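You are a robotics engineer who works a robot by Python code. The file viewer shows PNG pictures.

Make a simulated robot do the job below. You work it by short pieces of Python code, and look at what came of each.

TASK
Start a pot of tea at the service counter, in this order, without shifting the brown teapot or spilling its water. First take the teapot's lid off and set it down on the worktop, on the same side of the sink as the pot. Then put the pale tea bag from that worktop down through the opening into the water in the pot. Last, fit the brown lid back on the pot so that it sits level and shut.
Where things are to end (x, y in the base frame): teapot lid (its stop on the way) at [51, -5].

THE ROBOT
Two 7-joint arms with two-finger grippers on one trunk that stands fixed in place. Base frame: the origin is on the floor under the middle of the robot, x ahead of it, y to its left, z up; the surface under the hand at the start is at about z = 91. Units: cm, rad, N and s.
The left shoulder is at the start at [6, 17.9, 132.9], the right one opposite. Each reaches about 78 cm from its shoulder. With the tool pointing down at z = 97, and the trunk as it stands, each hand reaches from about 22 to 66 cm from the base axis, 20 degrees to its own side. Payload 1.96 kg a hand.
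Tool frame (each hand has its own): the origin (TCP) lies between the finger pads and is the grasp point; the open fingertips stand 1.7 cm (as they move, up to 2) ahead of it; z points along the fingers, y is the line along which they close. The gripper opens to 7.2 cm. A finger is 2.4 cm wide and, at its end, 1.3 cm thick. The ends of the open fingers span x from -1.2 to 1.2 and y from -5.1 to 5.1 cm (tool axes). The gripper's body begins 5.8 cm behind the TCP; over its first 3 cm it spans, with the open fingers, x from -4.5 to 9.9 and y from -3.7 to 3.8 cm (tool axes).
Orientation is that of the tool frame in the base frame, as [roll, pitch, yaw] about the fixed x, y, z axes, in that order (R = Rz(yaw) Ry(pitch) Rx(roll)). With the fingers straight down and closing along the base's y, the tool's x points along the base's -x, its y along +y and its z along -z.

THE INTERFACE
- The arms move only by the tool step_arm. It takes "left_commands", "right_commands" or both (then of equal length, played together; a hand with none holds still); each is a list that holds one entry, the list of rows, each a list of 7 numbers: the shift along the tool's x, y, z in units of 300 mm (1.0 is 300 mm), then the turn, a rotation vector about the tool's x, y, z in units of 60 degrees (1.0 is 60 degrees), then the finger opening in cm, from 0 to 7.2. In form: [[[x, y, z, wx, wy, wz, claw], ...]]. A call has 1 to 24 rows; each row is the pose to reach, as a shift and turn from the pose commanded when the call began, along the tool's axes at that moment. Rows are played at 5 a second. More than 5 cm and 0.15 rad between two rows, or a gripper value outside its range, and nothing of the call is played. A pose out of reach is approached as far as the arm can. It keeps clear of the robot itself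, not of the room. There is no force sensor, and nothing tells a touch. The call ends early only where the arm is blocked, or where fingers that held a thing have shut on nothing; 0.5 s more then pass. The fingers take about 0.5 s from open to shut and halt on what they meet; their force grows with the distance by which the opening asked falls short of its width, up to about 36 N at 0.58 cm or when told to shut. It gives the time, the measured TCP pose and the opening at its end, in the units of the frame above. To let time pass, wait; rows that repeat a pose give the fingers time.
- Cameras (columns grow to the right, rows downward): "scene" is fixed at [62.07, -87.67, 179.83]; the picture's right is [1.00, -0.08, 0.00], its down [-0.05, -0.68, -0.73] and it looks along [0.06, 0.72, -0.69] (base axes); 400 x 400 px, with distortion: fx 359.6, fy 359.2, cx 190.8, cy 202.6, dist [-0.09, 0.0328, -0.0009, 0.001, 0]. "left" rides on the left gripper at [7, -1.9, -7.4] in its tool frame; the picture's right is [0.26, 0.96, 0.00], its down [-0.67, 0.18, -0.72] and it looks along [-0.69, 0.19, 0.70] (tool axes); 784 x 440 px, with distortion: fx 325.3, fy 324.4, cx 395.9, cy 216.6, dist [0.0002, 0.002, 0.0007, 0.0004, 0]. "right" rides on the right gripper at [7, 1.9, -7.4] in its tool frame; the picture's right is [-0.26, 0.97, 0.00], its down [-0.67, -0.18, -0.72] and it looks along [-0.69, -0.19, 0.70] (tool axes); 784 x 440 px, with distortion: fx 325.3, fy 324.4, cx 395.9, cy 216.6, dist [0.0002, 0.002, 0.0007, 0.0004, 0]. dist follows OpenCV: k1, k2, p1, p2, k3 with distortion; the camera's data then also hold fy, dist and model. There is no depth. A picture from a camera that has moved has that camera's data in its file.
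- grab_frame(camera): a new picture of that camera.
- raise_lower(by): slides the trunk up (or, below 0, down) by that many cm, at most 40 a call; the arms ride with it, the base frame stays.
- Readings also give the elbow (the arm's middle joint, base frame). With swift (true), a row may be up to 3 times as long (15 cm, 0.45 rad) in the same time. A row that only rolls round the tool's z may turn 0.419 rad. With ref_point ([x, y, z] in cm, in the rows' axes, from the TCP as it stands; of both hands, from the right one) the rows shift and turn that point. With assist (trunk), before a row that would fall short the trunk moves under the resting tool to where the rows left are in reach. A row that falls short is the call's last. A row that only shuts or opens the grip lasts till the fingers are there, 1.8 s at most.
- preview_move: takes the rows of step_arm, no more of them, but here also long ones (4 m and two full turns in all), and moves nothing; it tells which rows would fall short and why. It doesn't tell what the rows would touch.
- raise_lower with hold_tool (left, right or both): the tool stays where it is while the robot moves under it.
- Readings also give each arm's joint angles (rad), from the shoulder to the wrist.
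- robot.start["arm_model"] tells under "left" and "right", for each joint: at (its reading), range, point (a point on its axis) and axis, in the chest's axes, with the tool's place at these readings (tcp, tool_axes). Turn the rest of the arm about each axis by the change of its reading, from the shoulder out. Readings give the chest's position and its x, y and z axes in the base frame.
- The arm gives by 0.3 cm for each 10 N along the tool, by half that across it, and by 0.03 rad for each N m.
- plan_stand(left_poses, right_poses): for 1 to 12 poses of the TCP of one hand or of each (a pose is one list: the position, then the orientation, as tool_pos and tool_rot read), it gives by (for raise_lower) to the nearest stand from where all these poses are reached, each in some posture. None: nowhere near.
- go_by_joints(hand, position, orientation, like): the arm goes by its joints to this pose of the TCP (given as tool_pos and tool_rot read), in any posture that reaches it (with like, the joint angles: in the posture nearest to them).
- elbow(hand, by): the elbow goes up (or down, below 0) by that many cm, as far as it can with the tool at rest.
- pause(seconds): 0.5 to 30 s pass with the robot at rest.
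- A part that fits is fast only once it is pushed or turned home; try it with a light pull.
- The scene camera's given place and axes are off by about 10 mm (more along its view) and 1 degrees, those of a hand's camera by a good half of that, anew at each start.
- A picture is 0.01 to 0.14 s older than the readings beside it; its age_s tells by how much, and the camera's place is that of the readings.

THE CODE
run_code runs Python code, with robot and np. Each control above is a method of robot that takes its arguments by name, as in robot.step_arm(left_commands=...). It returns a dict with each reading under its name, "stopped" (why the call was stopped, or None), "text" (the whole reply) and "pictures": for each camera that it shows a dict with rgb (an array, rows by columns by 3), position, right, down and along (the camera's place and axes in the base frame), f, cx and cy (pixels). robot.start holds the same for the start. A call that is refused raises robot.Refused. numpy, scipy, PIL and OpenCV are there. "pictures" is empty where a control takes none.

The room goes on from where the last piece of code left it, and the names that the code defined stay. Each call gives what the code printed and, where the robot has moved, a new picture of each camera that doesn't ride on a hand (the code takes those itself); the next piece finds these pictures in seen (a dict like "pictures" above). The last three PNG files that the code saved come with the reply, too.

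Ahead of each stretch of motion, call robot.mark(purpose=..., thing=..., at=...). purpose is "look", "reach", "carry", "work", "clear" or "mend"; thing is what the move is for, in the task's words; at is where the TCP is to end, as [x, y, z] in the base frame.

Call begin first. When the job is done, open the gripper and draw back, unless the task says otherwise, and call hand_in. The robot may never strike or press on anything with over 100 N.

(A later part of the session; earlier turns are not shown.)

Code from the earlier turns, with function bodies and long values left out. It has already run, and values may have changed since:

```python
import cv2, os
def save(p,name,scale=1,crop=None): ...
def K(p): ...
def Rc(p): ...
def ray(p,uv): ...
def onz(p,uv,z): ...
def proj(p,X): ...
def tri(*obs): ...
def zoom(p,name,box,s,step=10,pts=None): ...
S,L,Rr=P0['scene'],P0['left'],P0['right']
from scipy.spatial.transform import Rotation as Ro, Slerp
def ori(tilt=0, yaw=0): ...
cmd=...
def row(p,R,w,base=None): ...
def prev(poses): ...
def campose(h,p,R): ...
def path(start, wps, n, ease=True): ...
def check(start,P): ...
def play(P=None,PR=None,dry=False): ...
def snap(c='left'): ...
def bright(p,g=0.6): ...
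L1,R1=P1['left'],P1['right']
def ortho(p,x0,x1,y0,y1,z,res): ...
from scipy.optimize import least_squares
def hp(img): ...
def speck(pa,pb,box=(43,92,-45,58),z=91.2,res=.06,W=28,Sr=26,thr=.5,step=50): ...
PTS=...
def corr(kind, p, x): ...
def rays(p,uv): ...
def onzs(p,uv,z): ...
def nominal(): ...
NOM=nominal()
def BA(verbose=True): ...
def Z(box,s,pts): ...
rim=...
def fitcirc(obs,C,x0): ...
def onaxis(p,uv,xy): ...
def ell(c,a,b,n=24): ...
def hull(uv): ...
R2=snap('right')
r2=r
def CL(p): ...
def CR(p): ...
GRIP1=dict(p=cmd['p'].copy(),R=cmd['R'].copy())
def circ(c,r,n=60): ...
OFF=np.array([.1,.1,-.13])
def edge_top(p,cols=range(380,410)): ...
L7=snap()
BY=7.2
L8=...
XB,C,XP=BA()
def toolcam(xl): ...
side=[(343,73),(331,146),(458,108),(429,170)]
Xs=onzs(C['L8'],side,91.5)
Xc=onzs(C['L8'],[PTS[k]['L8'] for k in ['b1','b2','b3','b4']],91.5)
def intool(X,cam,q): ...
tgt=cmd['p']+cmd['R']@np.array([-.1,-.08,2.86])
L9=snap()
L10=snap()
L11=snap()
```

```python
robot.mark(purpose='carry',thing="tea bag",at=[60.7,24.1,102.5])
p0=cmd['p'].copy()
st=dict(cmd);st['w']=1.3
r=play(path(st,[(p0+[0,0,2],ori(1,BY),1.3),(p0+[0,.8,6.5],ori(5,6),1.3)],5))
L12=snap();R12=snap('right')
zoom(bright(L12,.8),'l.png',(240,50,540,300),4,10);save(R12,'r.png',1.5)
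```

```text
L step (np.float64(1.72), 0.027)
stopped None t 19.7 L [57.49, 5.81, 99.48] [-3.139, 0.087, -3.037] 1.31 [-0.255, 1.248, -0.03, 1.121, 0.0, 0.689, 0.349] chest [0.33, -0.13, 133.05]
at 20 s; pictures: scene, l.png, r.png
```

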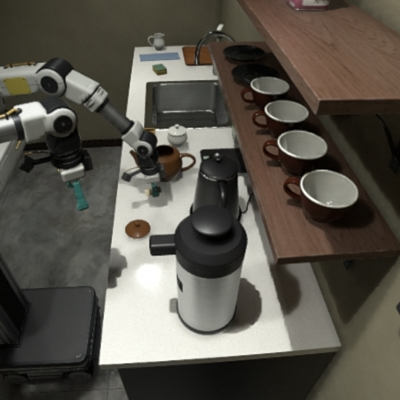

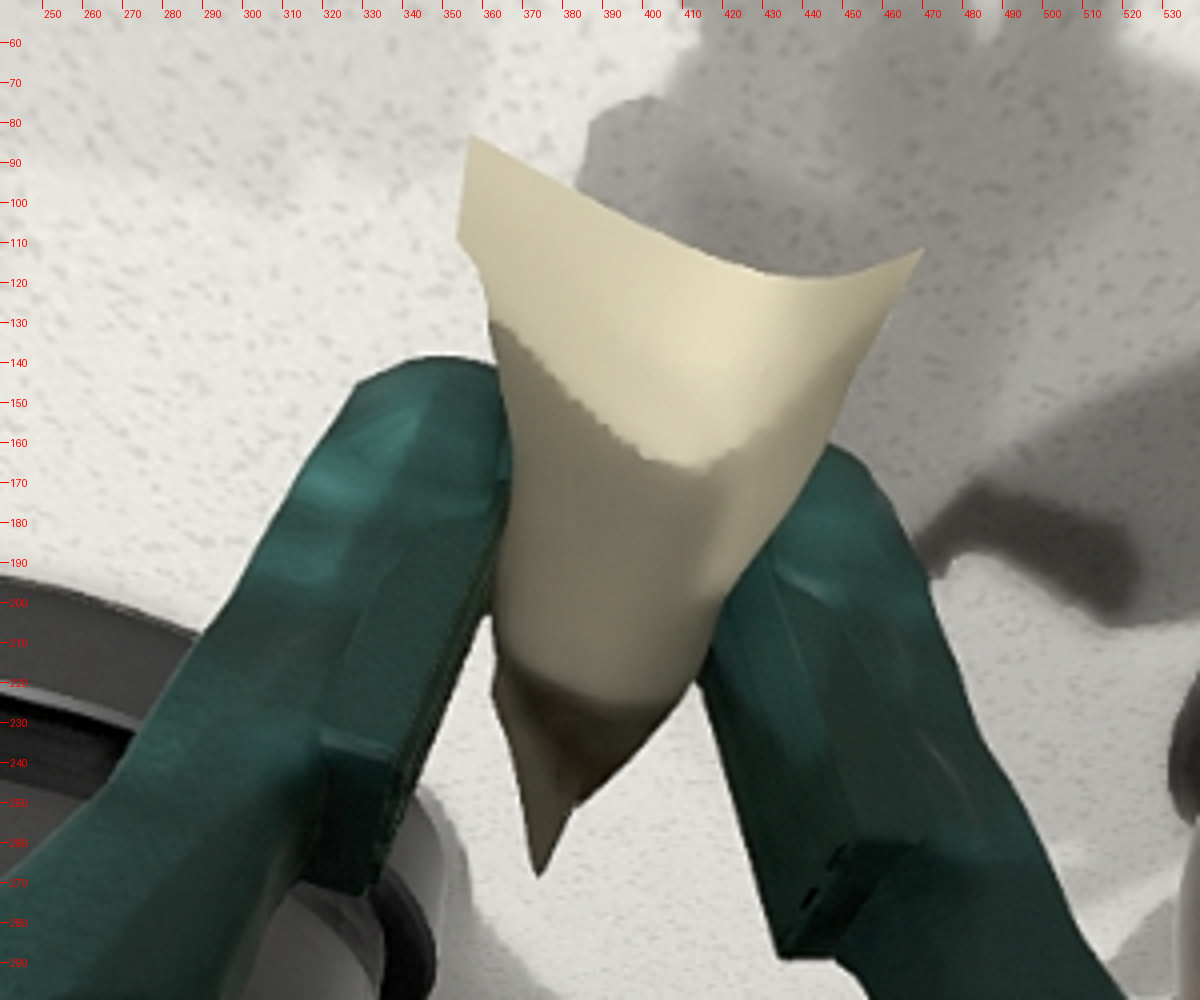

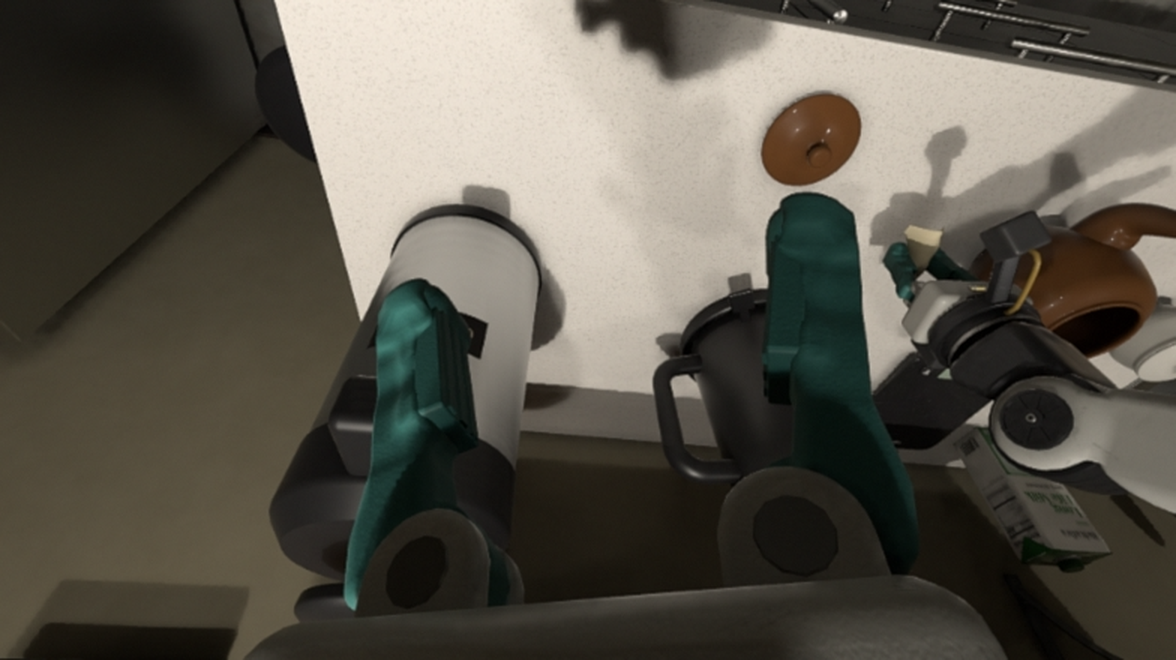

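```python
r=play(path(cmd,[((58.0,9.5,105.3),ori(9,4),1.3),((59.6,18,108.2),ori(10,1),1.3),(np.array([60.8,24.1,107.0])+OFF,ori(10,0),1.3)],10))
L13=snap();R13=snap('right')
zoom(bright(L13,.7),'l.png',(220,0,580,300),3,20,proj(CL(L13),circ((60.75,24.12,102.68),3.85)));zoom(bright(R13),'r.png',(650,175,784,300),8,10)
q=toolcam(np.r_[0.11,0.0,0.06,XB[3:6]])
# outer edge of the finger at 3.4 cm opening
for uv in Z((220,20),3,[(222,357),(188,420),(155,520),(120,600),(88,675),(0,790)]):
    o,d=ray(q,uv);print([(o+d*(x-o[0])/d[0]).round(2) for x in [0,.8]])
```

```text
L step (np.float64(3.17), 0.027)
stopped None t 23.4 L [60.88, 24.29, 106.89] [3.139, 0.171, -3.135] 1.31 [0.145, 1.073, 0.035, 1.185, -0.019, 0.71, -0.11] chest [0.27, -0.04, 132.92]
[array([ 0.  , -3.61,  2.66]), array([ 0.8 , -3.4 ,  1.52])]
[array([ 0.  , -3.69,  1.37]), array([ 0.8 , -3.47,  0.37])]
[array([ 0.  , -3.62, -0.25]), array([ 0.8 , -3.41, -1.07])]
[array([ 0.  , -3.64, -1.34]), array([ 0.8 , -3.43, -2.03])]
[array([-0.  , -3.65, -2.21]), array([ 0.8 , -3.44, -2.8 ])]
[array([ 0.  , -3.92, -3.38]), array([ 0.8 , -3.68, -3.83])]
at 24 s; pictures: scene, l.png, r.png
```

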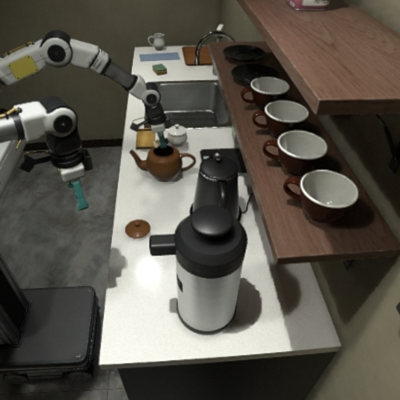

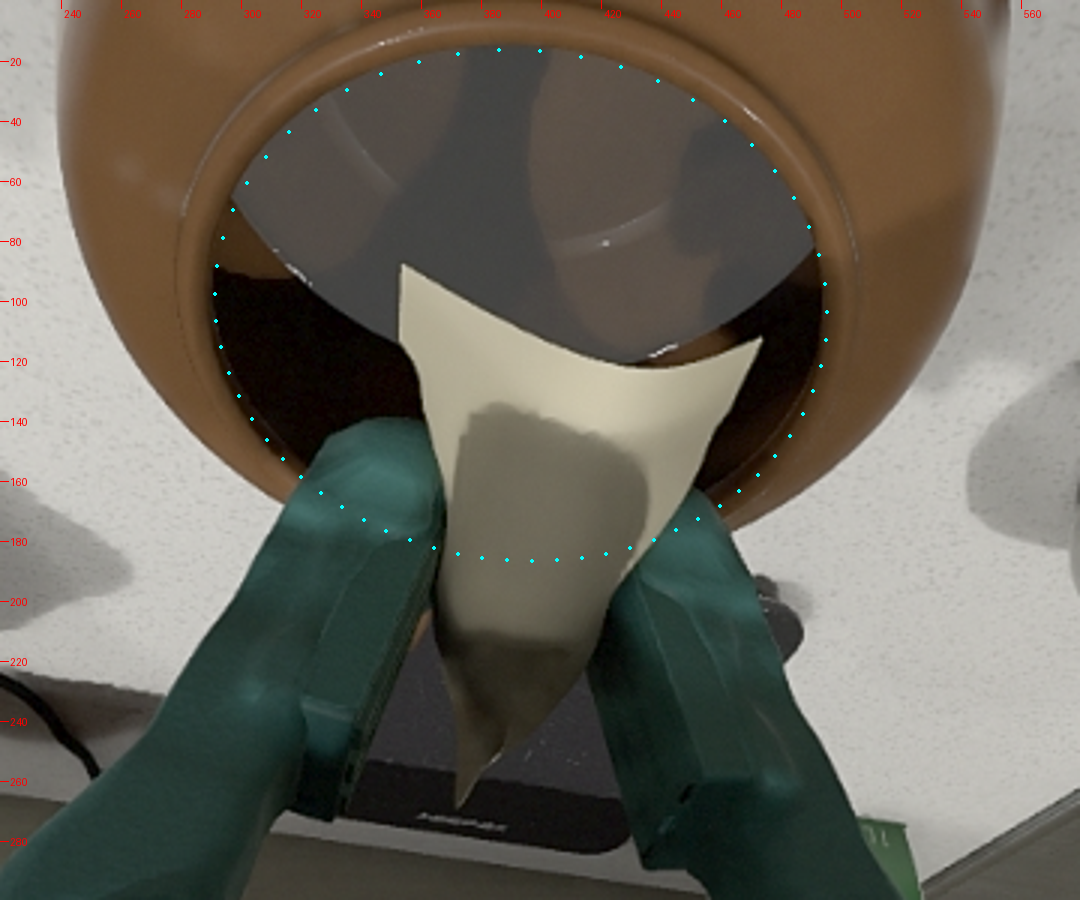

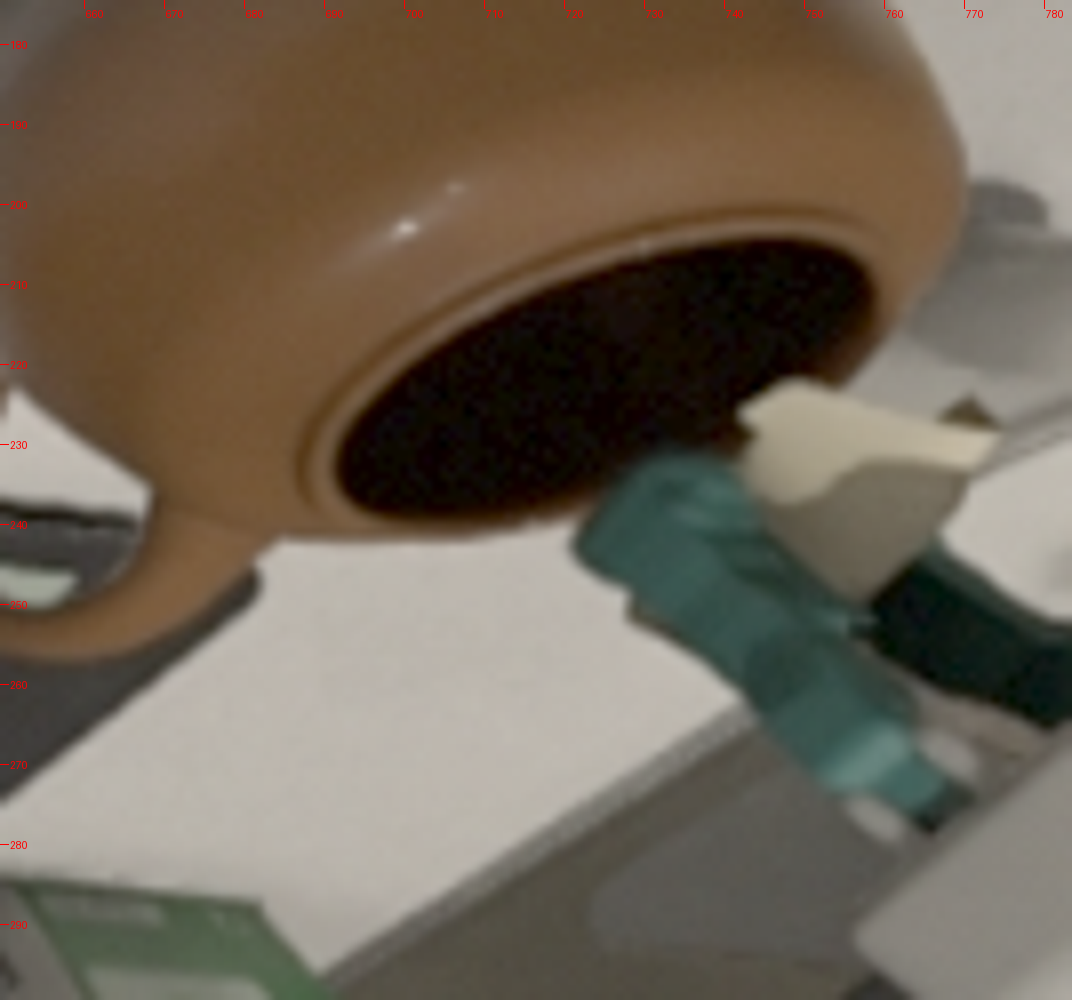

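```python
QT=toolcam(np.r_[0.13,0.0,0.06,XB[3:6]])
def camat(p,R):
    q=dict(QT);q['position']=np.array(p)+R@QT['position'];q['right'],q['down'],q['along']=Rc(QT)@R.T;return q
def fitc(X):
    s=least_squares(lambda x:np.linalg.norm(X-x[:2],axis=1)-x[2],[*X.mean(0),4]);return s.x.round(2),np.abs(s.fun).max().round(2)
Rm=Ro.from_euler('xyz',r['left_tool_rot']).as_matrix()
cam=camat([0,0,0],Rm)
opL=Z((220,0),3,[(213,290),(232,198),(290,122),(380,68),(510,45),(620,63),(720,112),(790,190),(824,280),(822,370),(790,440),(745,487),(222,368),(255,430),(295,475)])
for z in [-4.1,-4.2,-4.3,-4.4,-4.5]: print(z,fitc(onzs(cam,opL,z)[:,:2]))
wl=Z((220,0),3,[(235,203),(300,280),(380,335),(660,355),(740,320),(810,260)])
for z in [-8,-9,-10,-11]: print('water',z,fitc(onzs(cam,wl,z)[:,:2]))
print(cmd['p'],GRIP1['p'])
cam2=camat([0,0,0],Ro.from_euler('xyz',r2['left_tool_rot']).as_matrix())
for z in [-3.3,-3.4,-3.5]: print('lid at L2',z,fitc(onzs(cam2,rim['L2'],z)[:,:2]))
for a,b in [((353.7,87.5),(748,221.5)),((473.7,112),(775,228.5))]:
    print(tri((CL(L13),a),(CR(R13),b)))
```

```text
-4.1 (array([-0.1 , -0.19,  3.87]), np.float64(0.04))
-4.2 (array([-0.02, -0.17,  3.9 ]), np.float64(0.04))
-4.3 (array([ 0.06, -0.16,  3.94]), np.float64(0.04))
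-4.4 (array([ 0.14, -0.14,  3.98]), np.float64(0.04))
-4.5 (array([ 0.22, -0.12,  4.02]), np.float64(0.04))
water -8 (array([-1.82, -0.56,  5.05]), np.float64(0.04))
water -9 (array([-1.37, -0.46,  5.41]), np.float64(0.04))
water -10 (array([-0.92, -0.37,  5.77]), np.float64(0.04))
water -11 (array([-0.47, -0.28,  6.13]), np.float64(0.04))
[ 60.9   24.2  106.87] [ 60.81834345  24.18488674 106.26172404]
lid at L2 -3.3 (array([-0.17, -0.06,  4.14]), np.float64(0.01))
lid at L2 -3.4 (array([-0.08, -0.04,  4.19]), np.float64(0.01))
lid at L2 -3.5 (array([ 0.  , -0.02,  4.23]), np.float64(0.01))
(array([ 57.58246288,  22.41877083, 105.43759481]), [array([ 1.6, -6.5]), array([-0.5,  1.2])])
(array([ 57.17555693,  25.3413696 , 106.24227687]), [array([-2.1,  4.8]), array([ 0.5, -0.9])])
at 24 s; pictures: none, as the robot has not moved
```

```python
opR=Z((650,175),8,[(336,470),(365,410),(450,335),(560,278),(680,243),(770,238),(850,255),(877,290)])
print('opening from R',[ (z,fitc(onzs(C['R1'],opR,z)[:,:2])) for z in [102.6,102.7,102.8]])
O=np.array([60.72,24.14,102.68])
tcp=O-[-0.05,-0.17,-4.15]
camw=camat(tcp,Rm)
for a,b in [((353.7,87.5),(748,221.3)),((353,113),(741.3,225.6)),((473.7,112),(775,228.6))]:
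    X,e=tri((camw,a),(C['R1'],b));print((X-O).round(2),np.linalg.norm((X-O)[:2]).round(2),e)
o,d=ray(camw,(372.5,269));print([(o+d*t-O).round(2) for t in [10.5,11,11.5,12]], proj(C['R1'],[o+d*t for t in [10.5,11,11.5,12]]).round(1))
acc=np.mean([snap('scene')['rgb'].astype(float) for _ in range(6)],0);Sav=dict(S);Sav['rgb']=acc.astype(np.uint8)
zoom(bright(Sav),'s.png',(140,120,185,165),18,5)
zoom(bright(R13),'r.png',(715,205,784,265),14,5,proj(C['R1'],[ray(camw,uv)[0]+ray(camw,uv)[1]*t for uv in [(353.7,87.5),(353,113),(473.7,112)] for t in np.arange(7.5,11.5,.5)]))
```

```text
opening from R [(102.6, (array([60.78, 24.13,  3.85]), np.float64(0.05))), (102.7, (array([60.69, 23.97,  3.84]), np.float64(0.05))), (102.8, (array([60.61, 23.81,  3.82]), np.float64(0.05)))]
[-2.97 -1.69  2.64] 3.41 [array([ 0.5, -2.2]), array([-0.2,  0.4])]
[-2.03 -1.57  2.5 ] 2.57 [array([ 0.3, -1.2]), array([-0.1,  0.2])]
[-3.35  1.31  3.43] 3.6 [array([-4.4, 10. ]), array([ 1. , -1.9])]
[array([ 1.21, -0.03,  5.72]), array([1.65, 0.05, 5.5 ]), array([2.1 , 0.13, 5.29]), array([2.54, 0.21, 5.07])] [[747.4 261.1]
 [743.6 261.8]
 [739.9 262.5]
 [736.3 263.2]]
at 24 s; pictures: s.png, r.png
```

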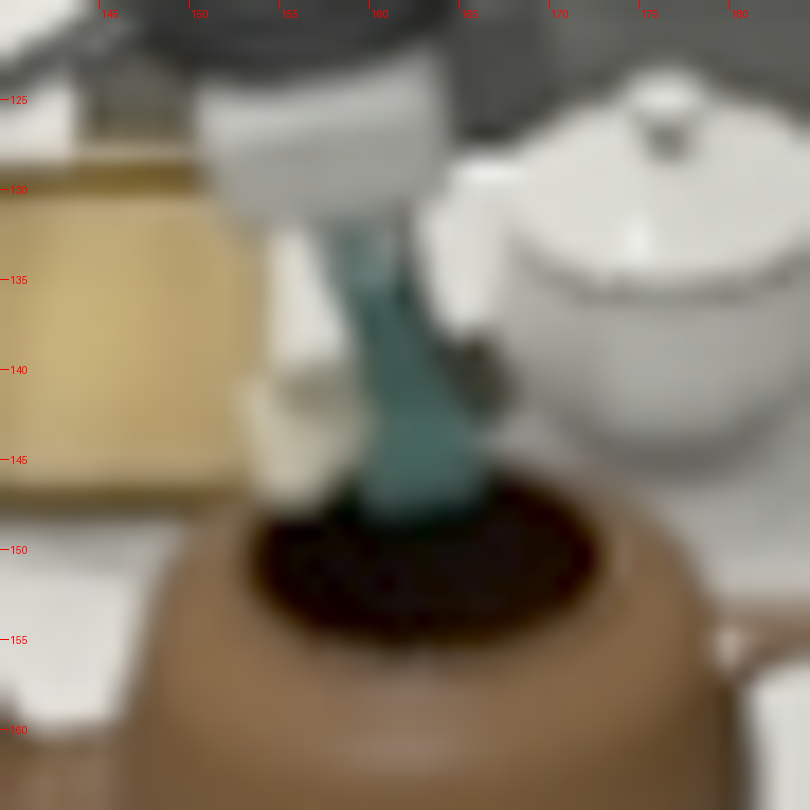

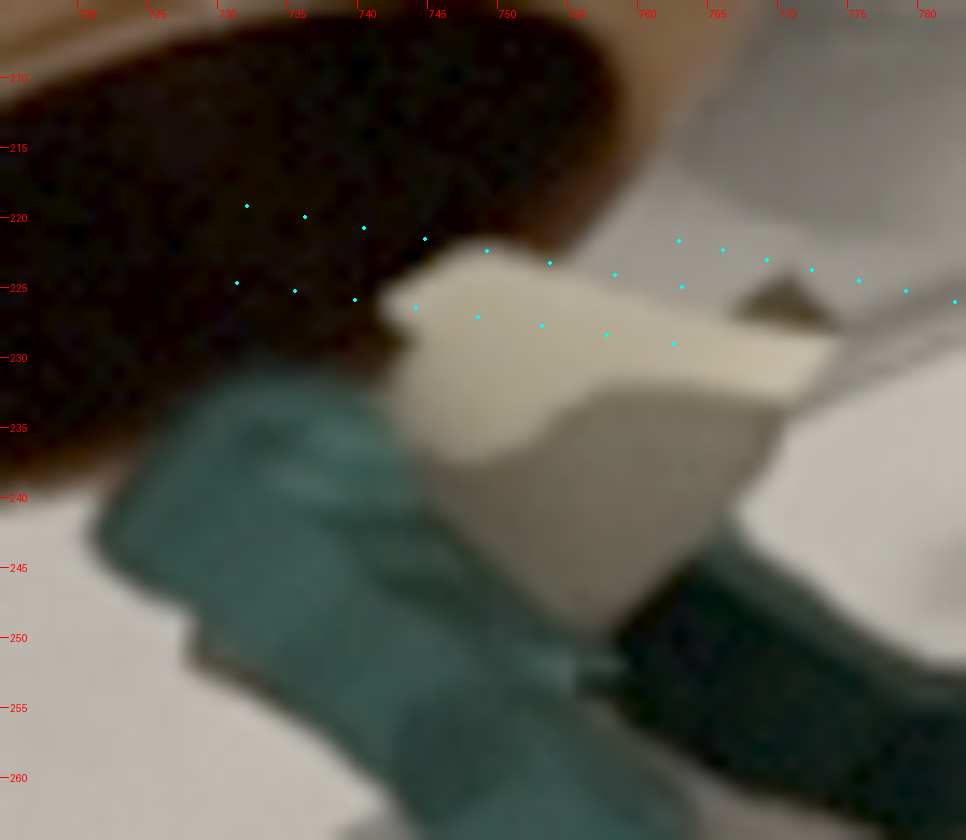

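```python
robot.mark(purpose='carry',thing="tea bag",at=[61.1,24.15,102.2])
p0=cmd['p'].copy()
r=play(path(cmd,[(p0+[.28,-.1,-2],ori(10),1.3),(p0+[.28,-.13,-4.6],ori(10),1.3)],6))
L14=snap();zoom(bright(L14,.7),'l0.png',(200,40,600,340),3,20)
if r and not r['stopped']:
    robot.mark(purpose='clear',thing="tea bag",at=[61.1,24.15,102.2])
    r=play([(cmd['p'],cmd['R'],3.0)])
L15=snap();R15=snap('right')
zoom(bright(L15,.7),'l.png',(200,40,600,340),3,20);zoom(bright(R15),'r.png',(650,175,784,300),8,10)
```

```text
L step (np.float64(0.99), 0.0)
stopped None t 25.2 L [61.15, 24.12, 102.41] [3.137, 0.177, 3.14] 1.29 [0.141, 1.196, 0.035, 1.117, -0.021, 0.651, -0.117] chest [0.28, -0.05, 132.92]
L step (0, 0)
stopped None t 25.7 L [61.2, 24.08, 102.43] [3.137, 0.175, 3.14] 3.01 [0.14, 1.197, 0.035, 1.114, -0.021, 0.654, -0.115] chest [0.28, -0.05, 132.92]
at 26 s; pictures: scene, l0.png, l.png, r.png
```

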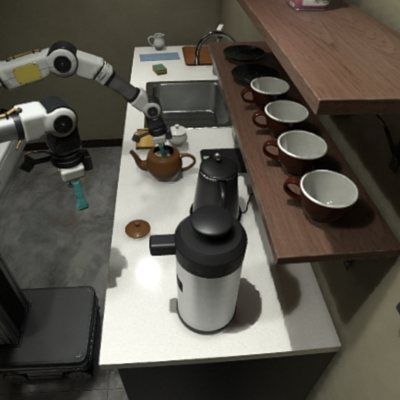

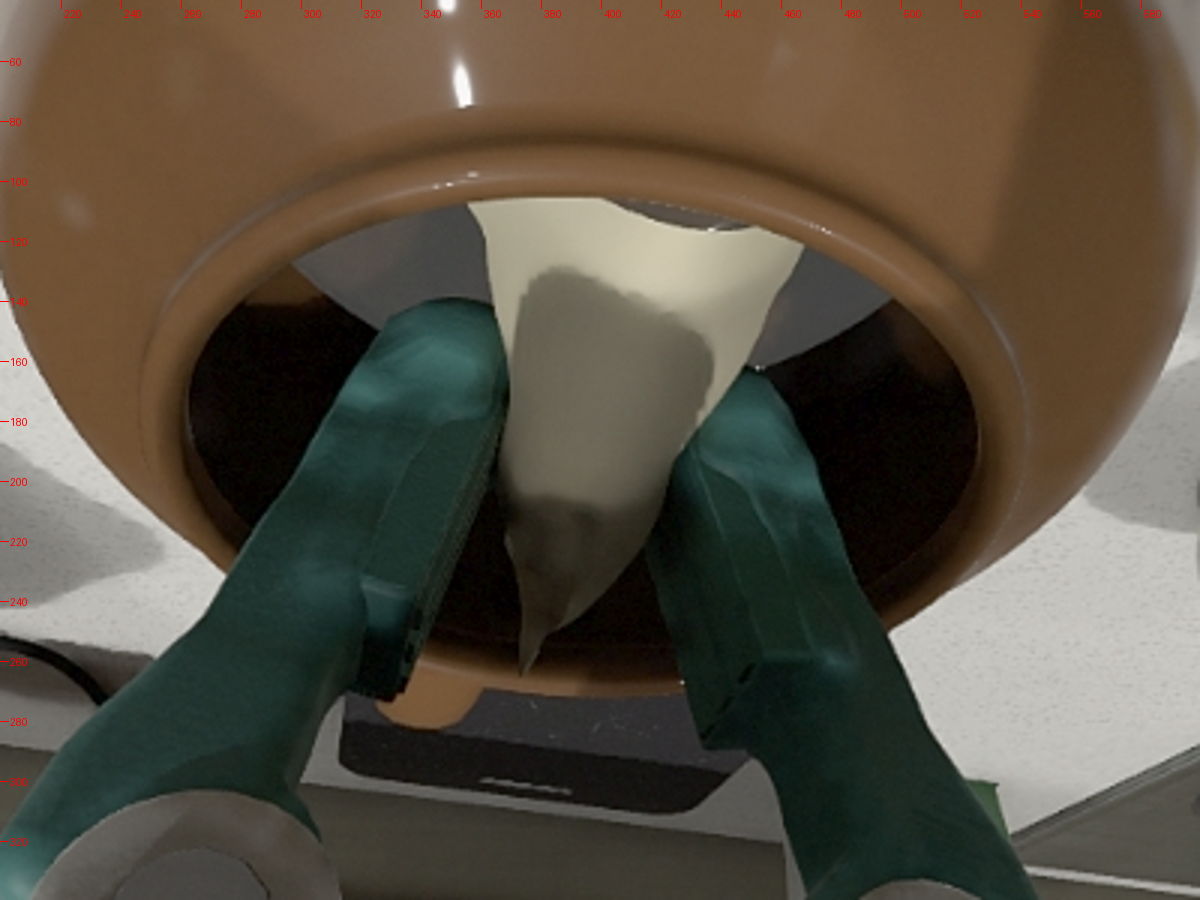

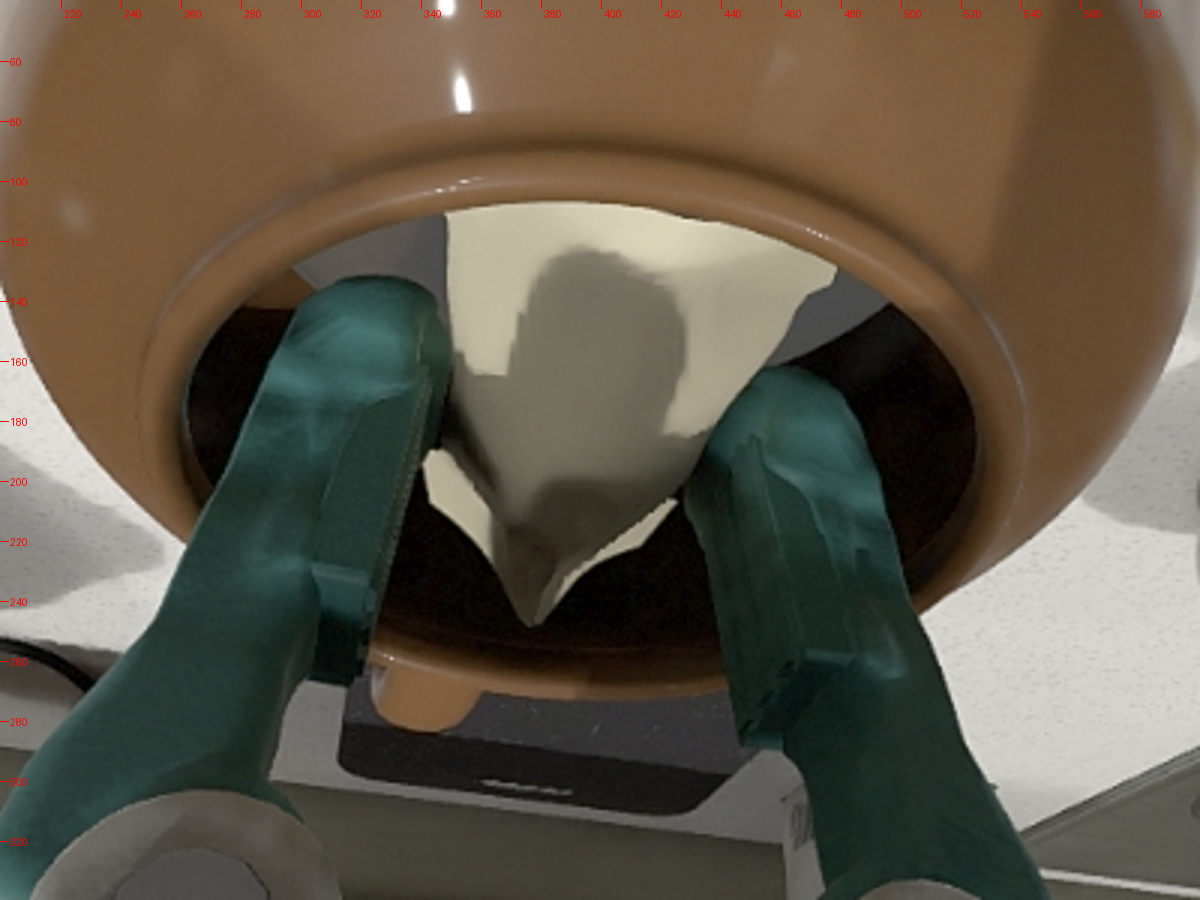

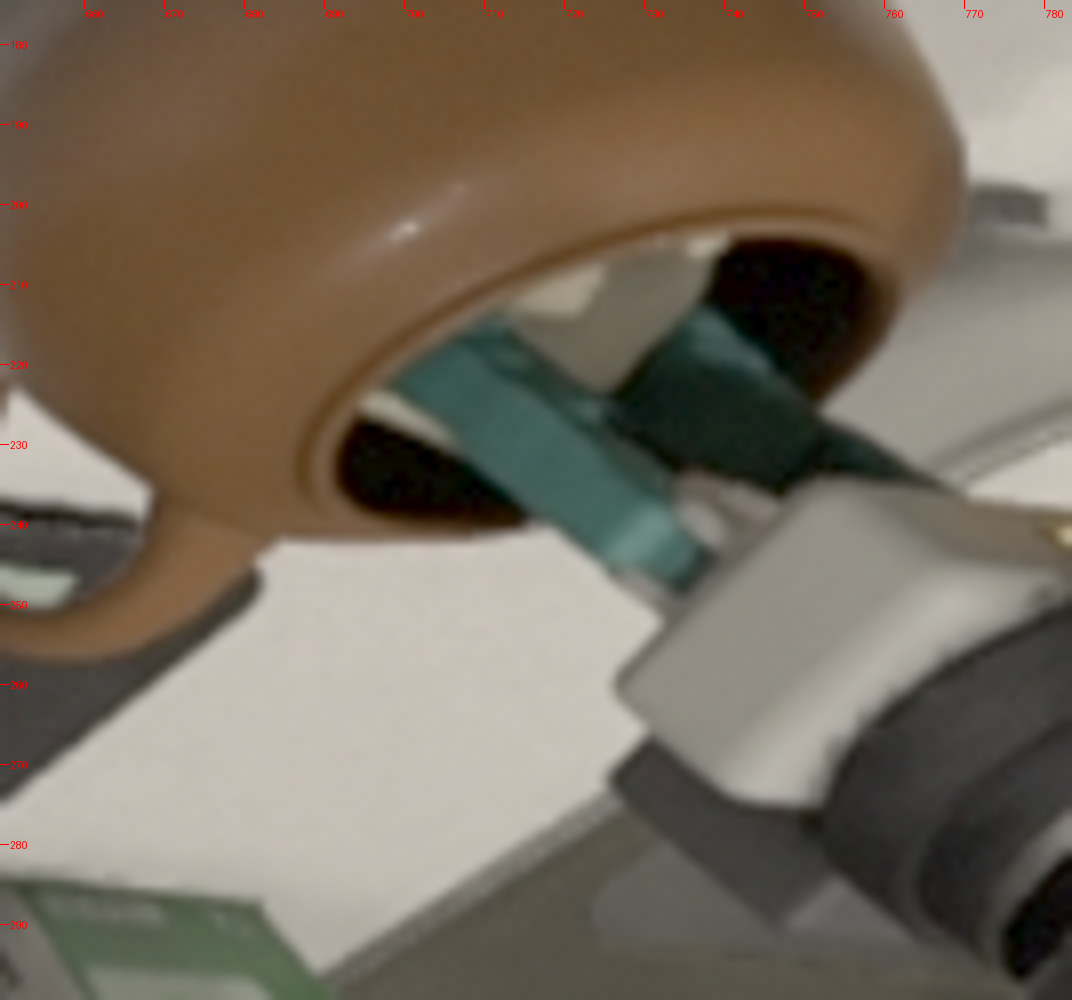

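```python
rr=robot.grab_frame(camera='left');L16=rr['pictures']['left'];print(rr['text'],rr.get('t'))
zoom(bright(L16,.6),'l.png',(200,40,600,340),3,20)
Rm=Ro.from_euler('xyz',r['left_tool_rot']).as_matrix();cam=camat([0,0,0],Rm)
opL=Z((200,40),3,[(188,400),(225,320),(295,268),(440,213),(560,202),(700,220),(835,268),(920,332),(968,400)])
for z in [-.2,0,.1,.2,.3,.4]: print(z,fitc(onzs(cam,opL,z)[:,:2]))
# outer silhouettes of both fingers at 3.0 cm
lf=Z((200,40),3,[(298,308),(265,370),(228,460),(190,540),(155,615),(90,690),(0,805)])
rf=Z((200,40),3,[(860,410),(880,480),(893,550),(915,620),(960,710),(1000,800),(1035,890)])
for nm,F in [('l',lf),('r',rf)]:
  for uv in F:
    o,d=ray(QT,uv);print(nm,[(o+d*(x-o[0])/d[0]).round(2) for x in [.5,.9,1.2]])
```

```text
taken None
-0.2 (array([0.42, 0.16, 4.19]), np.float64(0.02))
0 (array([0.14, 0.1 , 4.06]), np.float64(0.02))
0.1 (array([0.01, 0.07, 3.99]), np.float64(0.02))
0.2 (array([-0.13,  0.04,  3.92]), np.float64(0.02))
0.3 (array([-0.27,  0.01,  3.86]), np.float64(0.02))
0.4 (array([-0.41, -0.02,  3.79]), np.float64(0.02))
l [array([ 0.5 , -3.26,  1.82]), array([ 0.9 , -3.17,  1.26]), array([ 1.2 , -3.1 ,  0.83])]
l [array([ 0.5 , -3.35,  0.65]), array([ 0.9 , -3.25,  0.16]), array([ 1.2 , -3.18, -0.21])]
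l [array([ 0.5 , -3.36, -0.72]), array([ 0.9 , -3.27, -1.13]), array([ 1.2 , -3.19, -1.44])]
l [array([ 0.5 , -3.41, -1.75]), array([ 0.9 , -3.31, -2.09]), array([ 1.2 , -3.24, -2.35])]
l [array([ 0.5 , -3.45, -2.56]), array([ 0.9 , -3.35, -2.86]), array([ 1.2 , -3.27, -3.08])]
l [array([ 0.5 , -3.67, -3.31]), array([ 0.9 , -3.55, -3.56]), array([ 1.2 , -3.47, -3.75])]
l [array([ 0.5 , -3.9 , -4.25]), array([ 0.9 , -3.77, -4.44]), array([ 1.2 , -3.67, -4.58])]
r [array([0.5 , 3.59, 2.33]), array([0.9 , 3.26, 1.73]), array([1.2 , 3.02, 1.29])]
r [array([0.5 , 3.56, 1.01]), array([0.9 , 3.24, 0.5 ]), array([1.2 , 2.99, 0.11])]
r [array([ 0.5 ,  3.45, -0.14]), array([ 0.9 ,  3.14, -0.58]), array([ 1.2 ,  2.9 , -0.92])]
r [array([ 0.5 ,  3.47, -1.11]), array([ 0.9 ,  3.15, -1.5 ]), array([ 1.2 ,  2.91, -1.78])]
r [array([ 0.5 ,  3.66, -2.16]), array([ 0.9 ,  3.33, -2.48]), array([ 1.2 ,  3.08, -2.72])]
r [array([ 0.5 ,  3.78, -3.08]), array([ 0.9 ,  3.44, -3.34]), array([ 1.2 ,  3.19, -3.54])]
r [array([ 0.5 ,  3.84, -3.89]), array([ 0.9,  3.5, -4.1]), array([ 1.2 ,  3.24, -4.26])]
at 26 s; pictures: l.png
```

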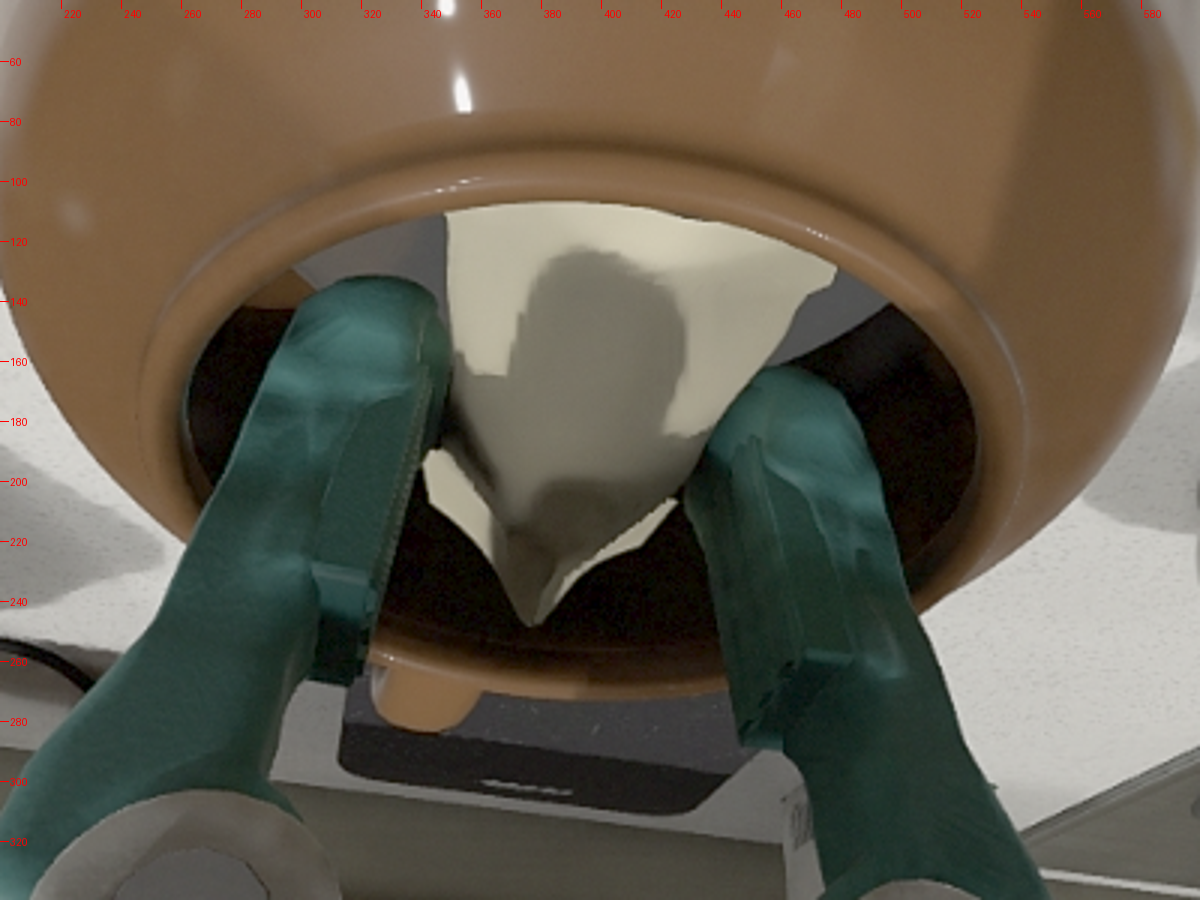

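```python
def fmask(p):
    I=cv2.GaussianBlur(p['rgb'].astype(np.float32),(0,0),.8); return ((I[...,1]-I[...,0])/(I[...,1]+4)>.22)
def outer(p):
    m=fmask(p);Lf=[];Rf=[]
    for v in range(135,335,3):
        u=np.where(m[v,170:390])[0]
        if len(u)>5: Lf.append((170+u[0]-.5,v))
        u=np.where(m[v,400:600])[0]
        if len(u)>5: Rf.append((400+u[-1]+.5,v))
    return Lf,Rf
def prof(p,x):
    out=[]
    for F in outer(p):
        d=rays(QT,F);o=QT['position'];X=o+d*((x-o[0])/d[:,0])[:,None]
        out.append(np.interp(zs,X[::-1,2],X[::-1,1]).round(2))
    return out
zs=np.arange(-4.5,1.3,.5);print(zs)
for nm,p in [('3.0',L16),('3.6',L7),('4.2',L1),('5.8',L8)]:
    print(nm,*prof(p,.8),sep='\n  ')
wl2=Z((200,40),3,[(296,268),(340,305),(378,328),(758,368),(830,342),(890,300)])
c13=camat(O-[-0.08,-0.18,-4.1],Ro.from_euler('xyz',[3.139,0.171,-3.135]).as_matrix());c14=camat(O-[-.27,.01,.3],Rm)
def resw(x): return np.concatenate([np.linalg.norm(onzs(c,u,x[0])[:,:2]-O[:2],axis=1)-x[1] for c,u in [(c13,wl),(c14,wl2)]])
s=least_squares(resw,[96,6]);print('water',s.x,np.abs(s.fun).max())
# depth of the neck at the far side
for uv in Z((200,40),3,[(600,698),(600,672),(600,648)]):
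    o,d=ray(c14,uv);ts=np.linspace(9,16,700);X=o+d*ts[:,None];k=np.argmin(np.abs(np.linalg.norm(X[:,:2]-O[:2],axis=1)-3.85));print((X[k]-O).round(2))
```

```text
[-4.5 -4.  -3.5 -3.  -2.5 -2.  -1.5 -1.  -0.5  0.   0.5  1. ]
3.0
  [-3.77 -3.72 -3.59 -3.38 -3.33 -3.31 -3.29 -3.32 -3.32 -3.31 -3.29 -3.25]
  [3.67 3.67 3.55 3.38 3.32 3.31 3.23 3.24 3.29 3.31 3.37 3.36]
3.6
  [-3.79 -3.75 -3.6  -3.46 -3.45 -3.46 -3.42 -3.44 -3.46 -3.47 -3.48 -3.45]
  [3.7  3.7  3.58 3.46 3.45 3.44 3.41 3.36 3.43 3.45 3.53 3.52]
4.2
  [-3.85 -3.82 -3.7  -3.57 -3.59 -3.61 -3.61 -3.63 -3.68 -3.71 -3.74 -3.72]
  [3.75 3.75 3.67 3.58 3.58 3.61 3.57 3.57 3.64 3.7  3.79 3.81]
5.8
  [-3.95 -3.96 -3.88 -3.83 -3.92 -4.01 -4.06 -4.18 -4.27 -4.38 -4.44 -4.52]
  [3.87 3.87 3.85 3.82 3.93 4.01 4.03 4.14 4.27 4.39 4.53 4.56]
water [94.9548038   6.41329272] 0.06356210669352524
[3.64 1.25 0.17]
[ 3.65  1.24 -0.21]
[ 3.65  1.23 -0.58]
at 26 s; pictures: none, as the robot has not moved
```

```python
robot.mark(purpose='carry',thing="tea bag",at=[61.3,24.1,100.0])
p0=cmd['p'].copy()
P=path(cmd,[(p0+[.1,0.02,-2.35],ori(10),3.0)],4)
r=play(P)
L17=snap();zoom(bright(L17,.6),'l.png',(170,100,630,400),3,20)
R17=snap('right');zoom(bright(R17),'r.png',(650,115,784,300),6,10)
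```

```text
L step (np.float64(0.73), 0)
stopped None t 27.0 L [61.05, 24.25, 100.03] [3.137, 0.175, 3.14] 3.01 [0.141, 1.265, 0.035, 1.065, -0.021, 0.634, -0.119] chest [0.28, -0.04, 132.92]
at 27 s; pictures: scene, l.png, r.png
```

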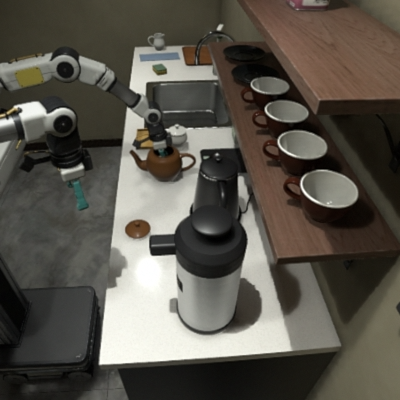

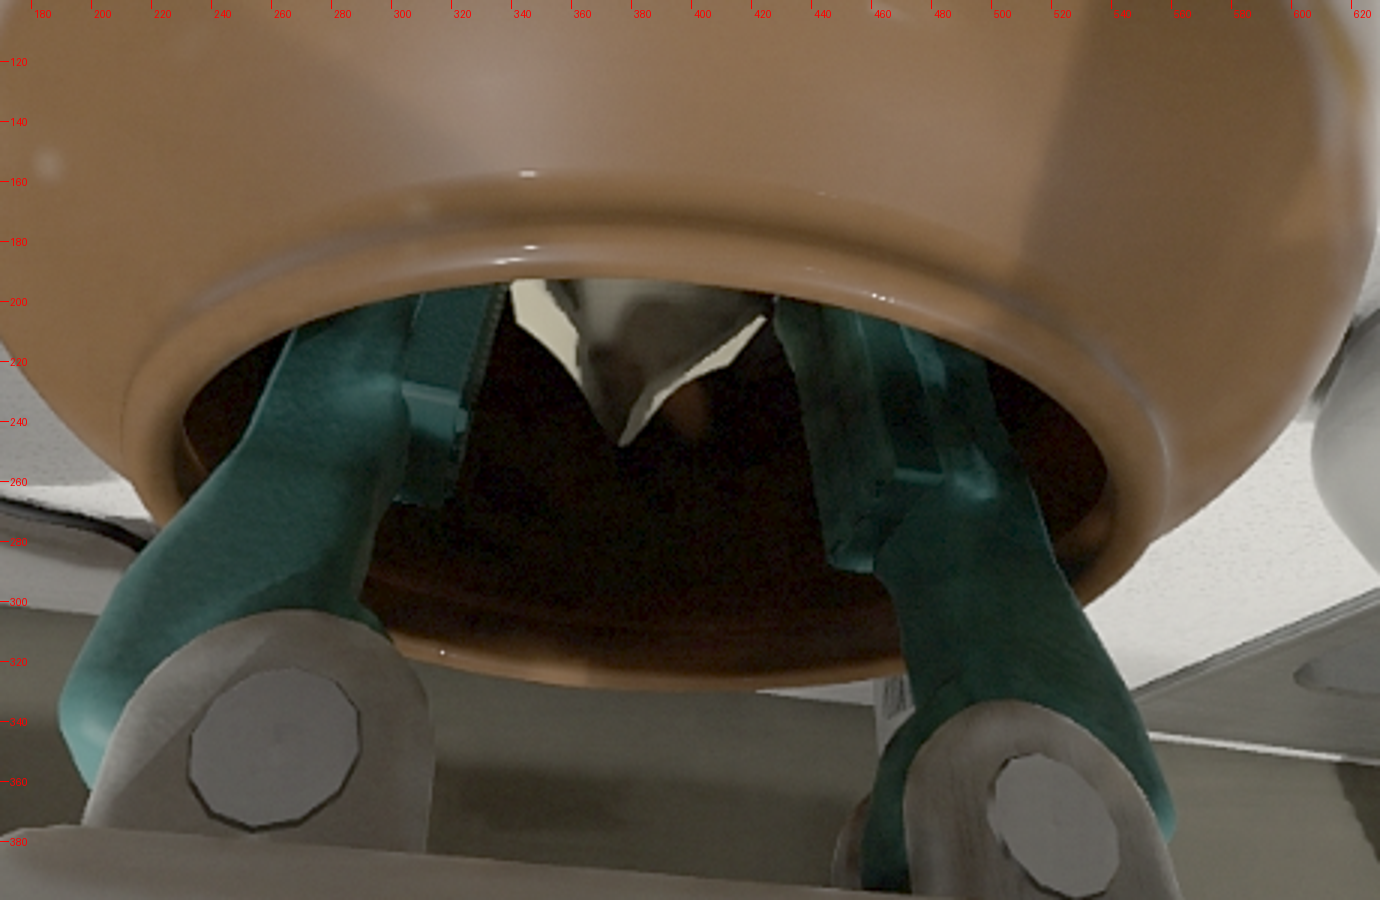

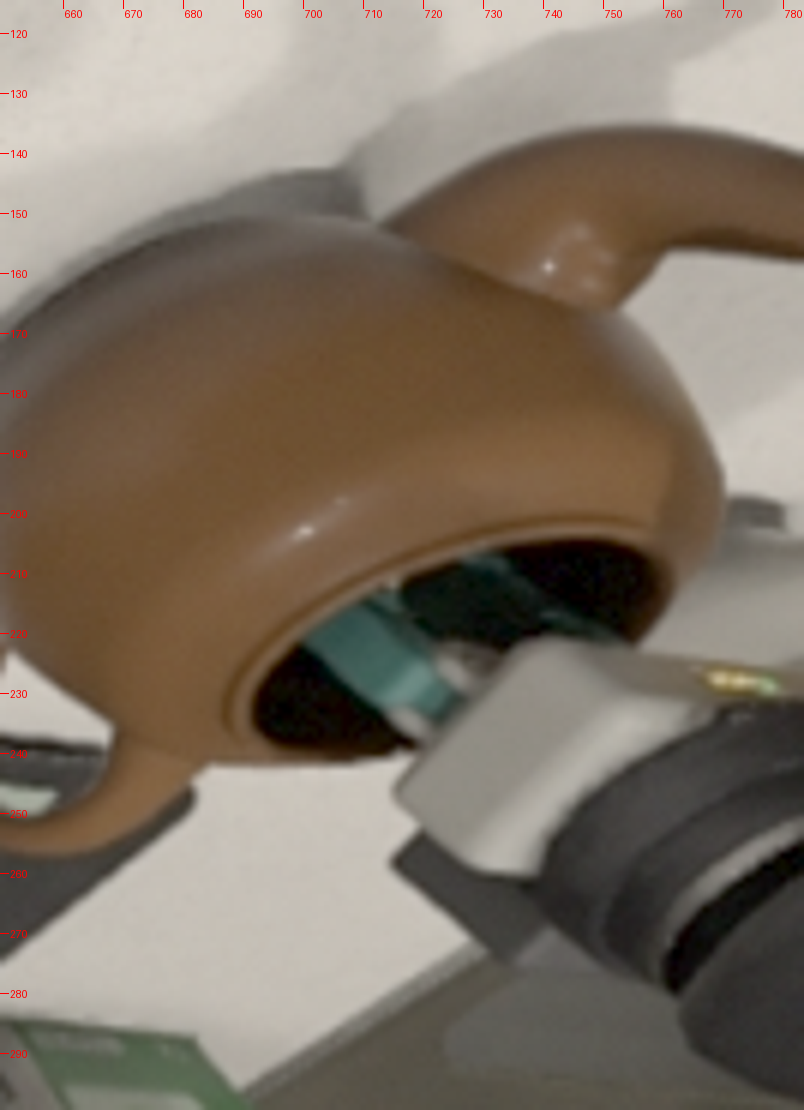

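```python
opL=Z((170,100),3,[(184,420),(215,375),(295,328),(415,293),(560,279),(700,284),(860,312),(985,358),(1070,412),(1105,465)])
for z in [2.55,2.65,2.75]: print(z,fitc(onzs(cam,opL,z)[:,:2]))
c0=fitc(onzs(cam,opL,2.68)[:,:2])[0]
def potshift(Rn):
    g=lambda p:p['rgb'].astype(np.float32).mean(2)
    out=[]
    for (x0,y0,x1,y1) in [(700,128,780,170),(635,225,685,262)]:
        W=np.eye(2,3,dtype=np.float32)
        f=lambda p:(p['rgb'][y0:y1,x0:x1,0].astype(np.float32)-p['rgb'][y0:y1,x0:x1,2])/(g(p)[y0:y1,x0:x1]+10)
        _,W=cv2.findTransformECC(f(R1),f(Rn),W,cv2.MOTION_TRANSLATION);out.append(W[:,2].round(2))
    return out
print('pot px shift',potshift(R17))
if abs(c0[1])<.12:
    robot.mark(purpose='clear',thing="tea bag",at=[61.2,24.1,100.0])
    r=play([(cmd['p'],cmd['R'],3.7),(cmd['p'],cmd['R'],4.2)])
    L18=snap();zoom(bright(L18,.6),'l.png',(170,100,630,400),3,20)
    R18=snap('right');print('pot px shift',potshift(R18))
```

```text
2.55 (array([-0.1 , -0.05,  3.95]), np.float64(0.02))
2.65 (array([-0.33, -0.1 ,  3.84]), np.float64(0.02))
2.75 (array([-0.56, -0.15,  3.73]), np.float64(0.02))
pot px shift [array([-0.74, -0.12], dtype=float32), array([-0.55, -0.13], dtype=float32)]
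at 27 s; pictures: none, as the robot has not moved
```

```python
print('earlier px shifts',potshift(R2),potshift(R13))
robot.mark(purpose='clear',thing="tea bag",at=[61.2,24.1,100.0])
p1=cmd['p']+[0,-.08,0]
r=play([(p1,cmd['R'],3.6),(p1,cmd['R'],4.2)])
L18=snap();zoom(bright(L18,.6),'l.png',(170,100,630,400),3,20)
R18=snap('right');print('pot px shift',potshift(R18))
```

```text
earlier px shifts [array([-0.61, -0.25], dtype=float32), array([-0.45, -0.26], dtype=float32)] [array([-0.82, -0.07], dtype=float32), array([-0.6 , -0.15], dtype=float32)]
L step (np.float64(0.08), 0)
stopped None t 28.2 L [61.25, 24.03, 100.09] [3.137, 0.174, 3.14] 4.18 [0.138, 1.269, 0.033, 1.056, -0.023, 0.641, -0.115] chest [0.28, -0.05, 132.92]
pot px shift [array([-0.77, -0.09], dtype=float32), array([-0.56, -0.17], dtype=float32)]
at 29 s; pictures: scene, l.png
```

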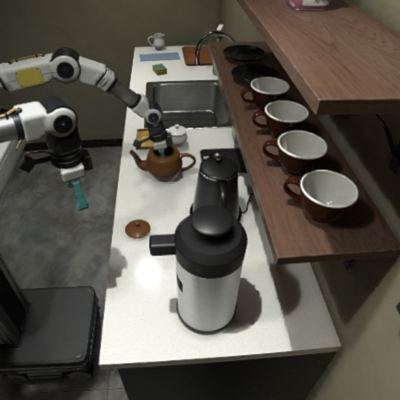

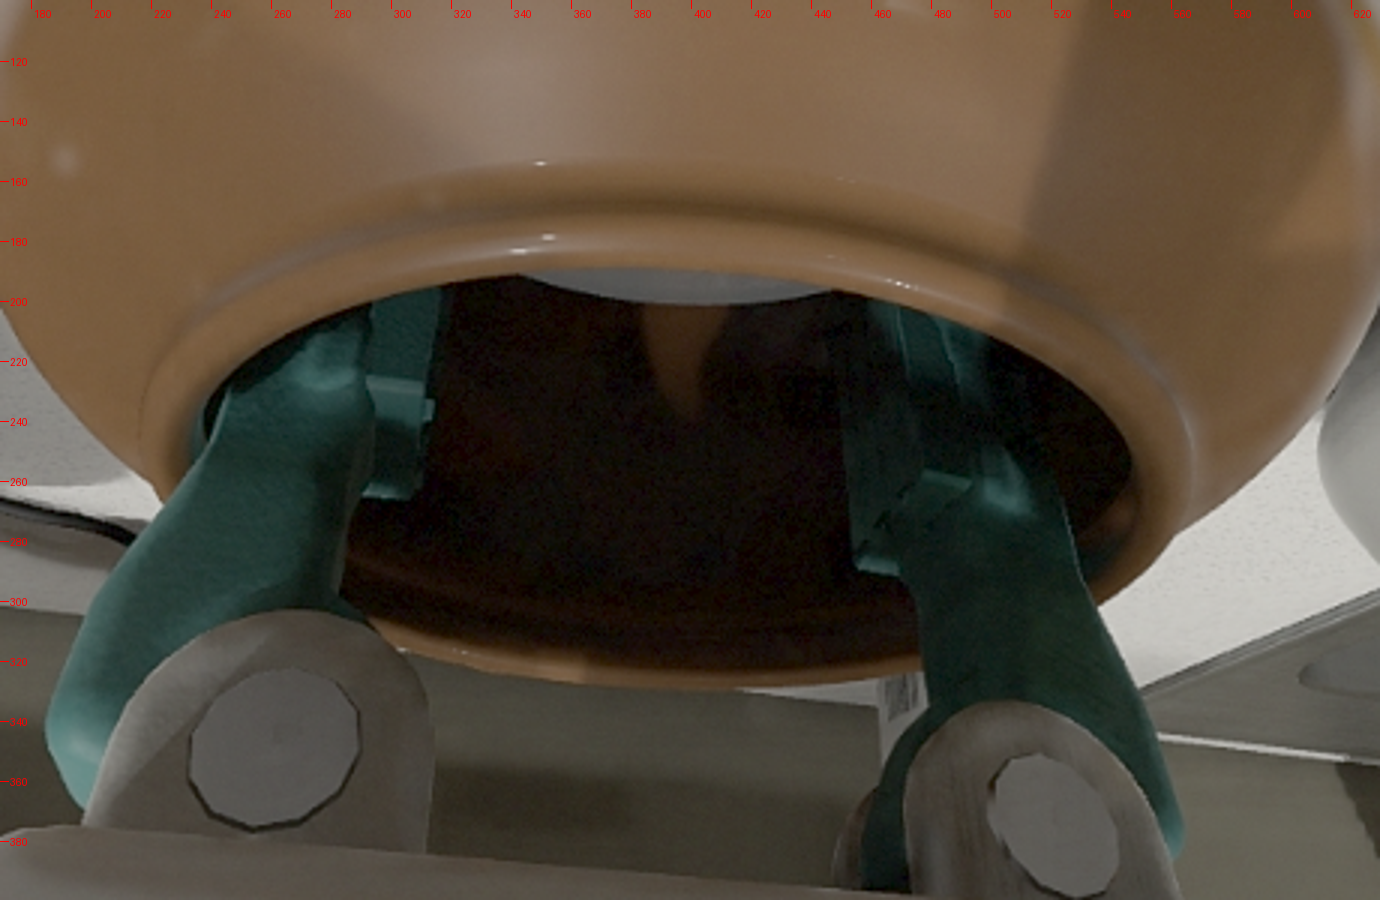

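```python
robot.mark(purpose='clear',thing="tea bag",at=[60.0,24.1,107.5])
p0=cmd['p'].copy()
st=dict(cmd);st['w']=2.5
r=play([(p0,cmd['R'],2.5)]+path(st,[(p0-7.6*cmd['R'][:,2],cmd['R'],2.5)],6))
L19=snap();R19=snap('right');r19=r
zoom(bright(L19,.7),'l.png',(220,0,580,300),3,20);zoom(bright(R19),'r.png',(490,50,590,135),9,10)
print('pot px shift',potshift(R19))
```

```text
L step (np.float64(1.63), 0)
stopped None t 31.4 L [59.92, 24.02, 107.67] [-3.138, 0.175, 3.141] 2.53 [0.15, 1.021, 0.042, 1.264, -0.016, 0.682, -0.12] chest [0.25, -0.05, 132.92]
pot px shift [array([-0.81,  0.05], dtype=float32), array([-0.59, -0.08], dtype=float32)]
at 31 s; pictures: scene, l.png, r.png
```

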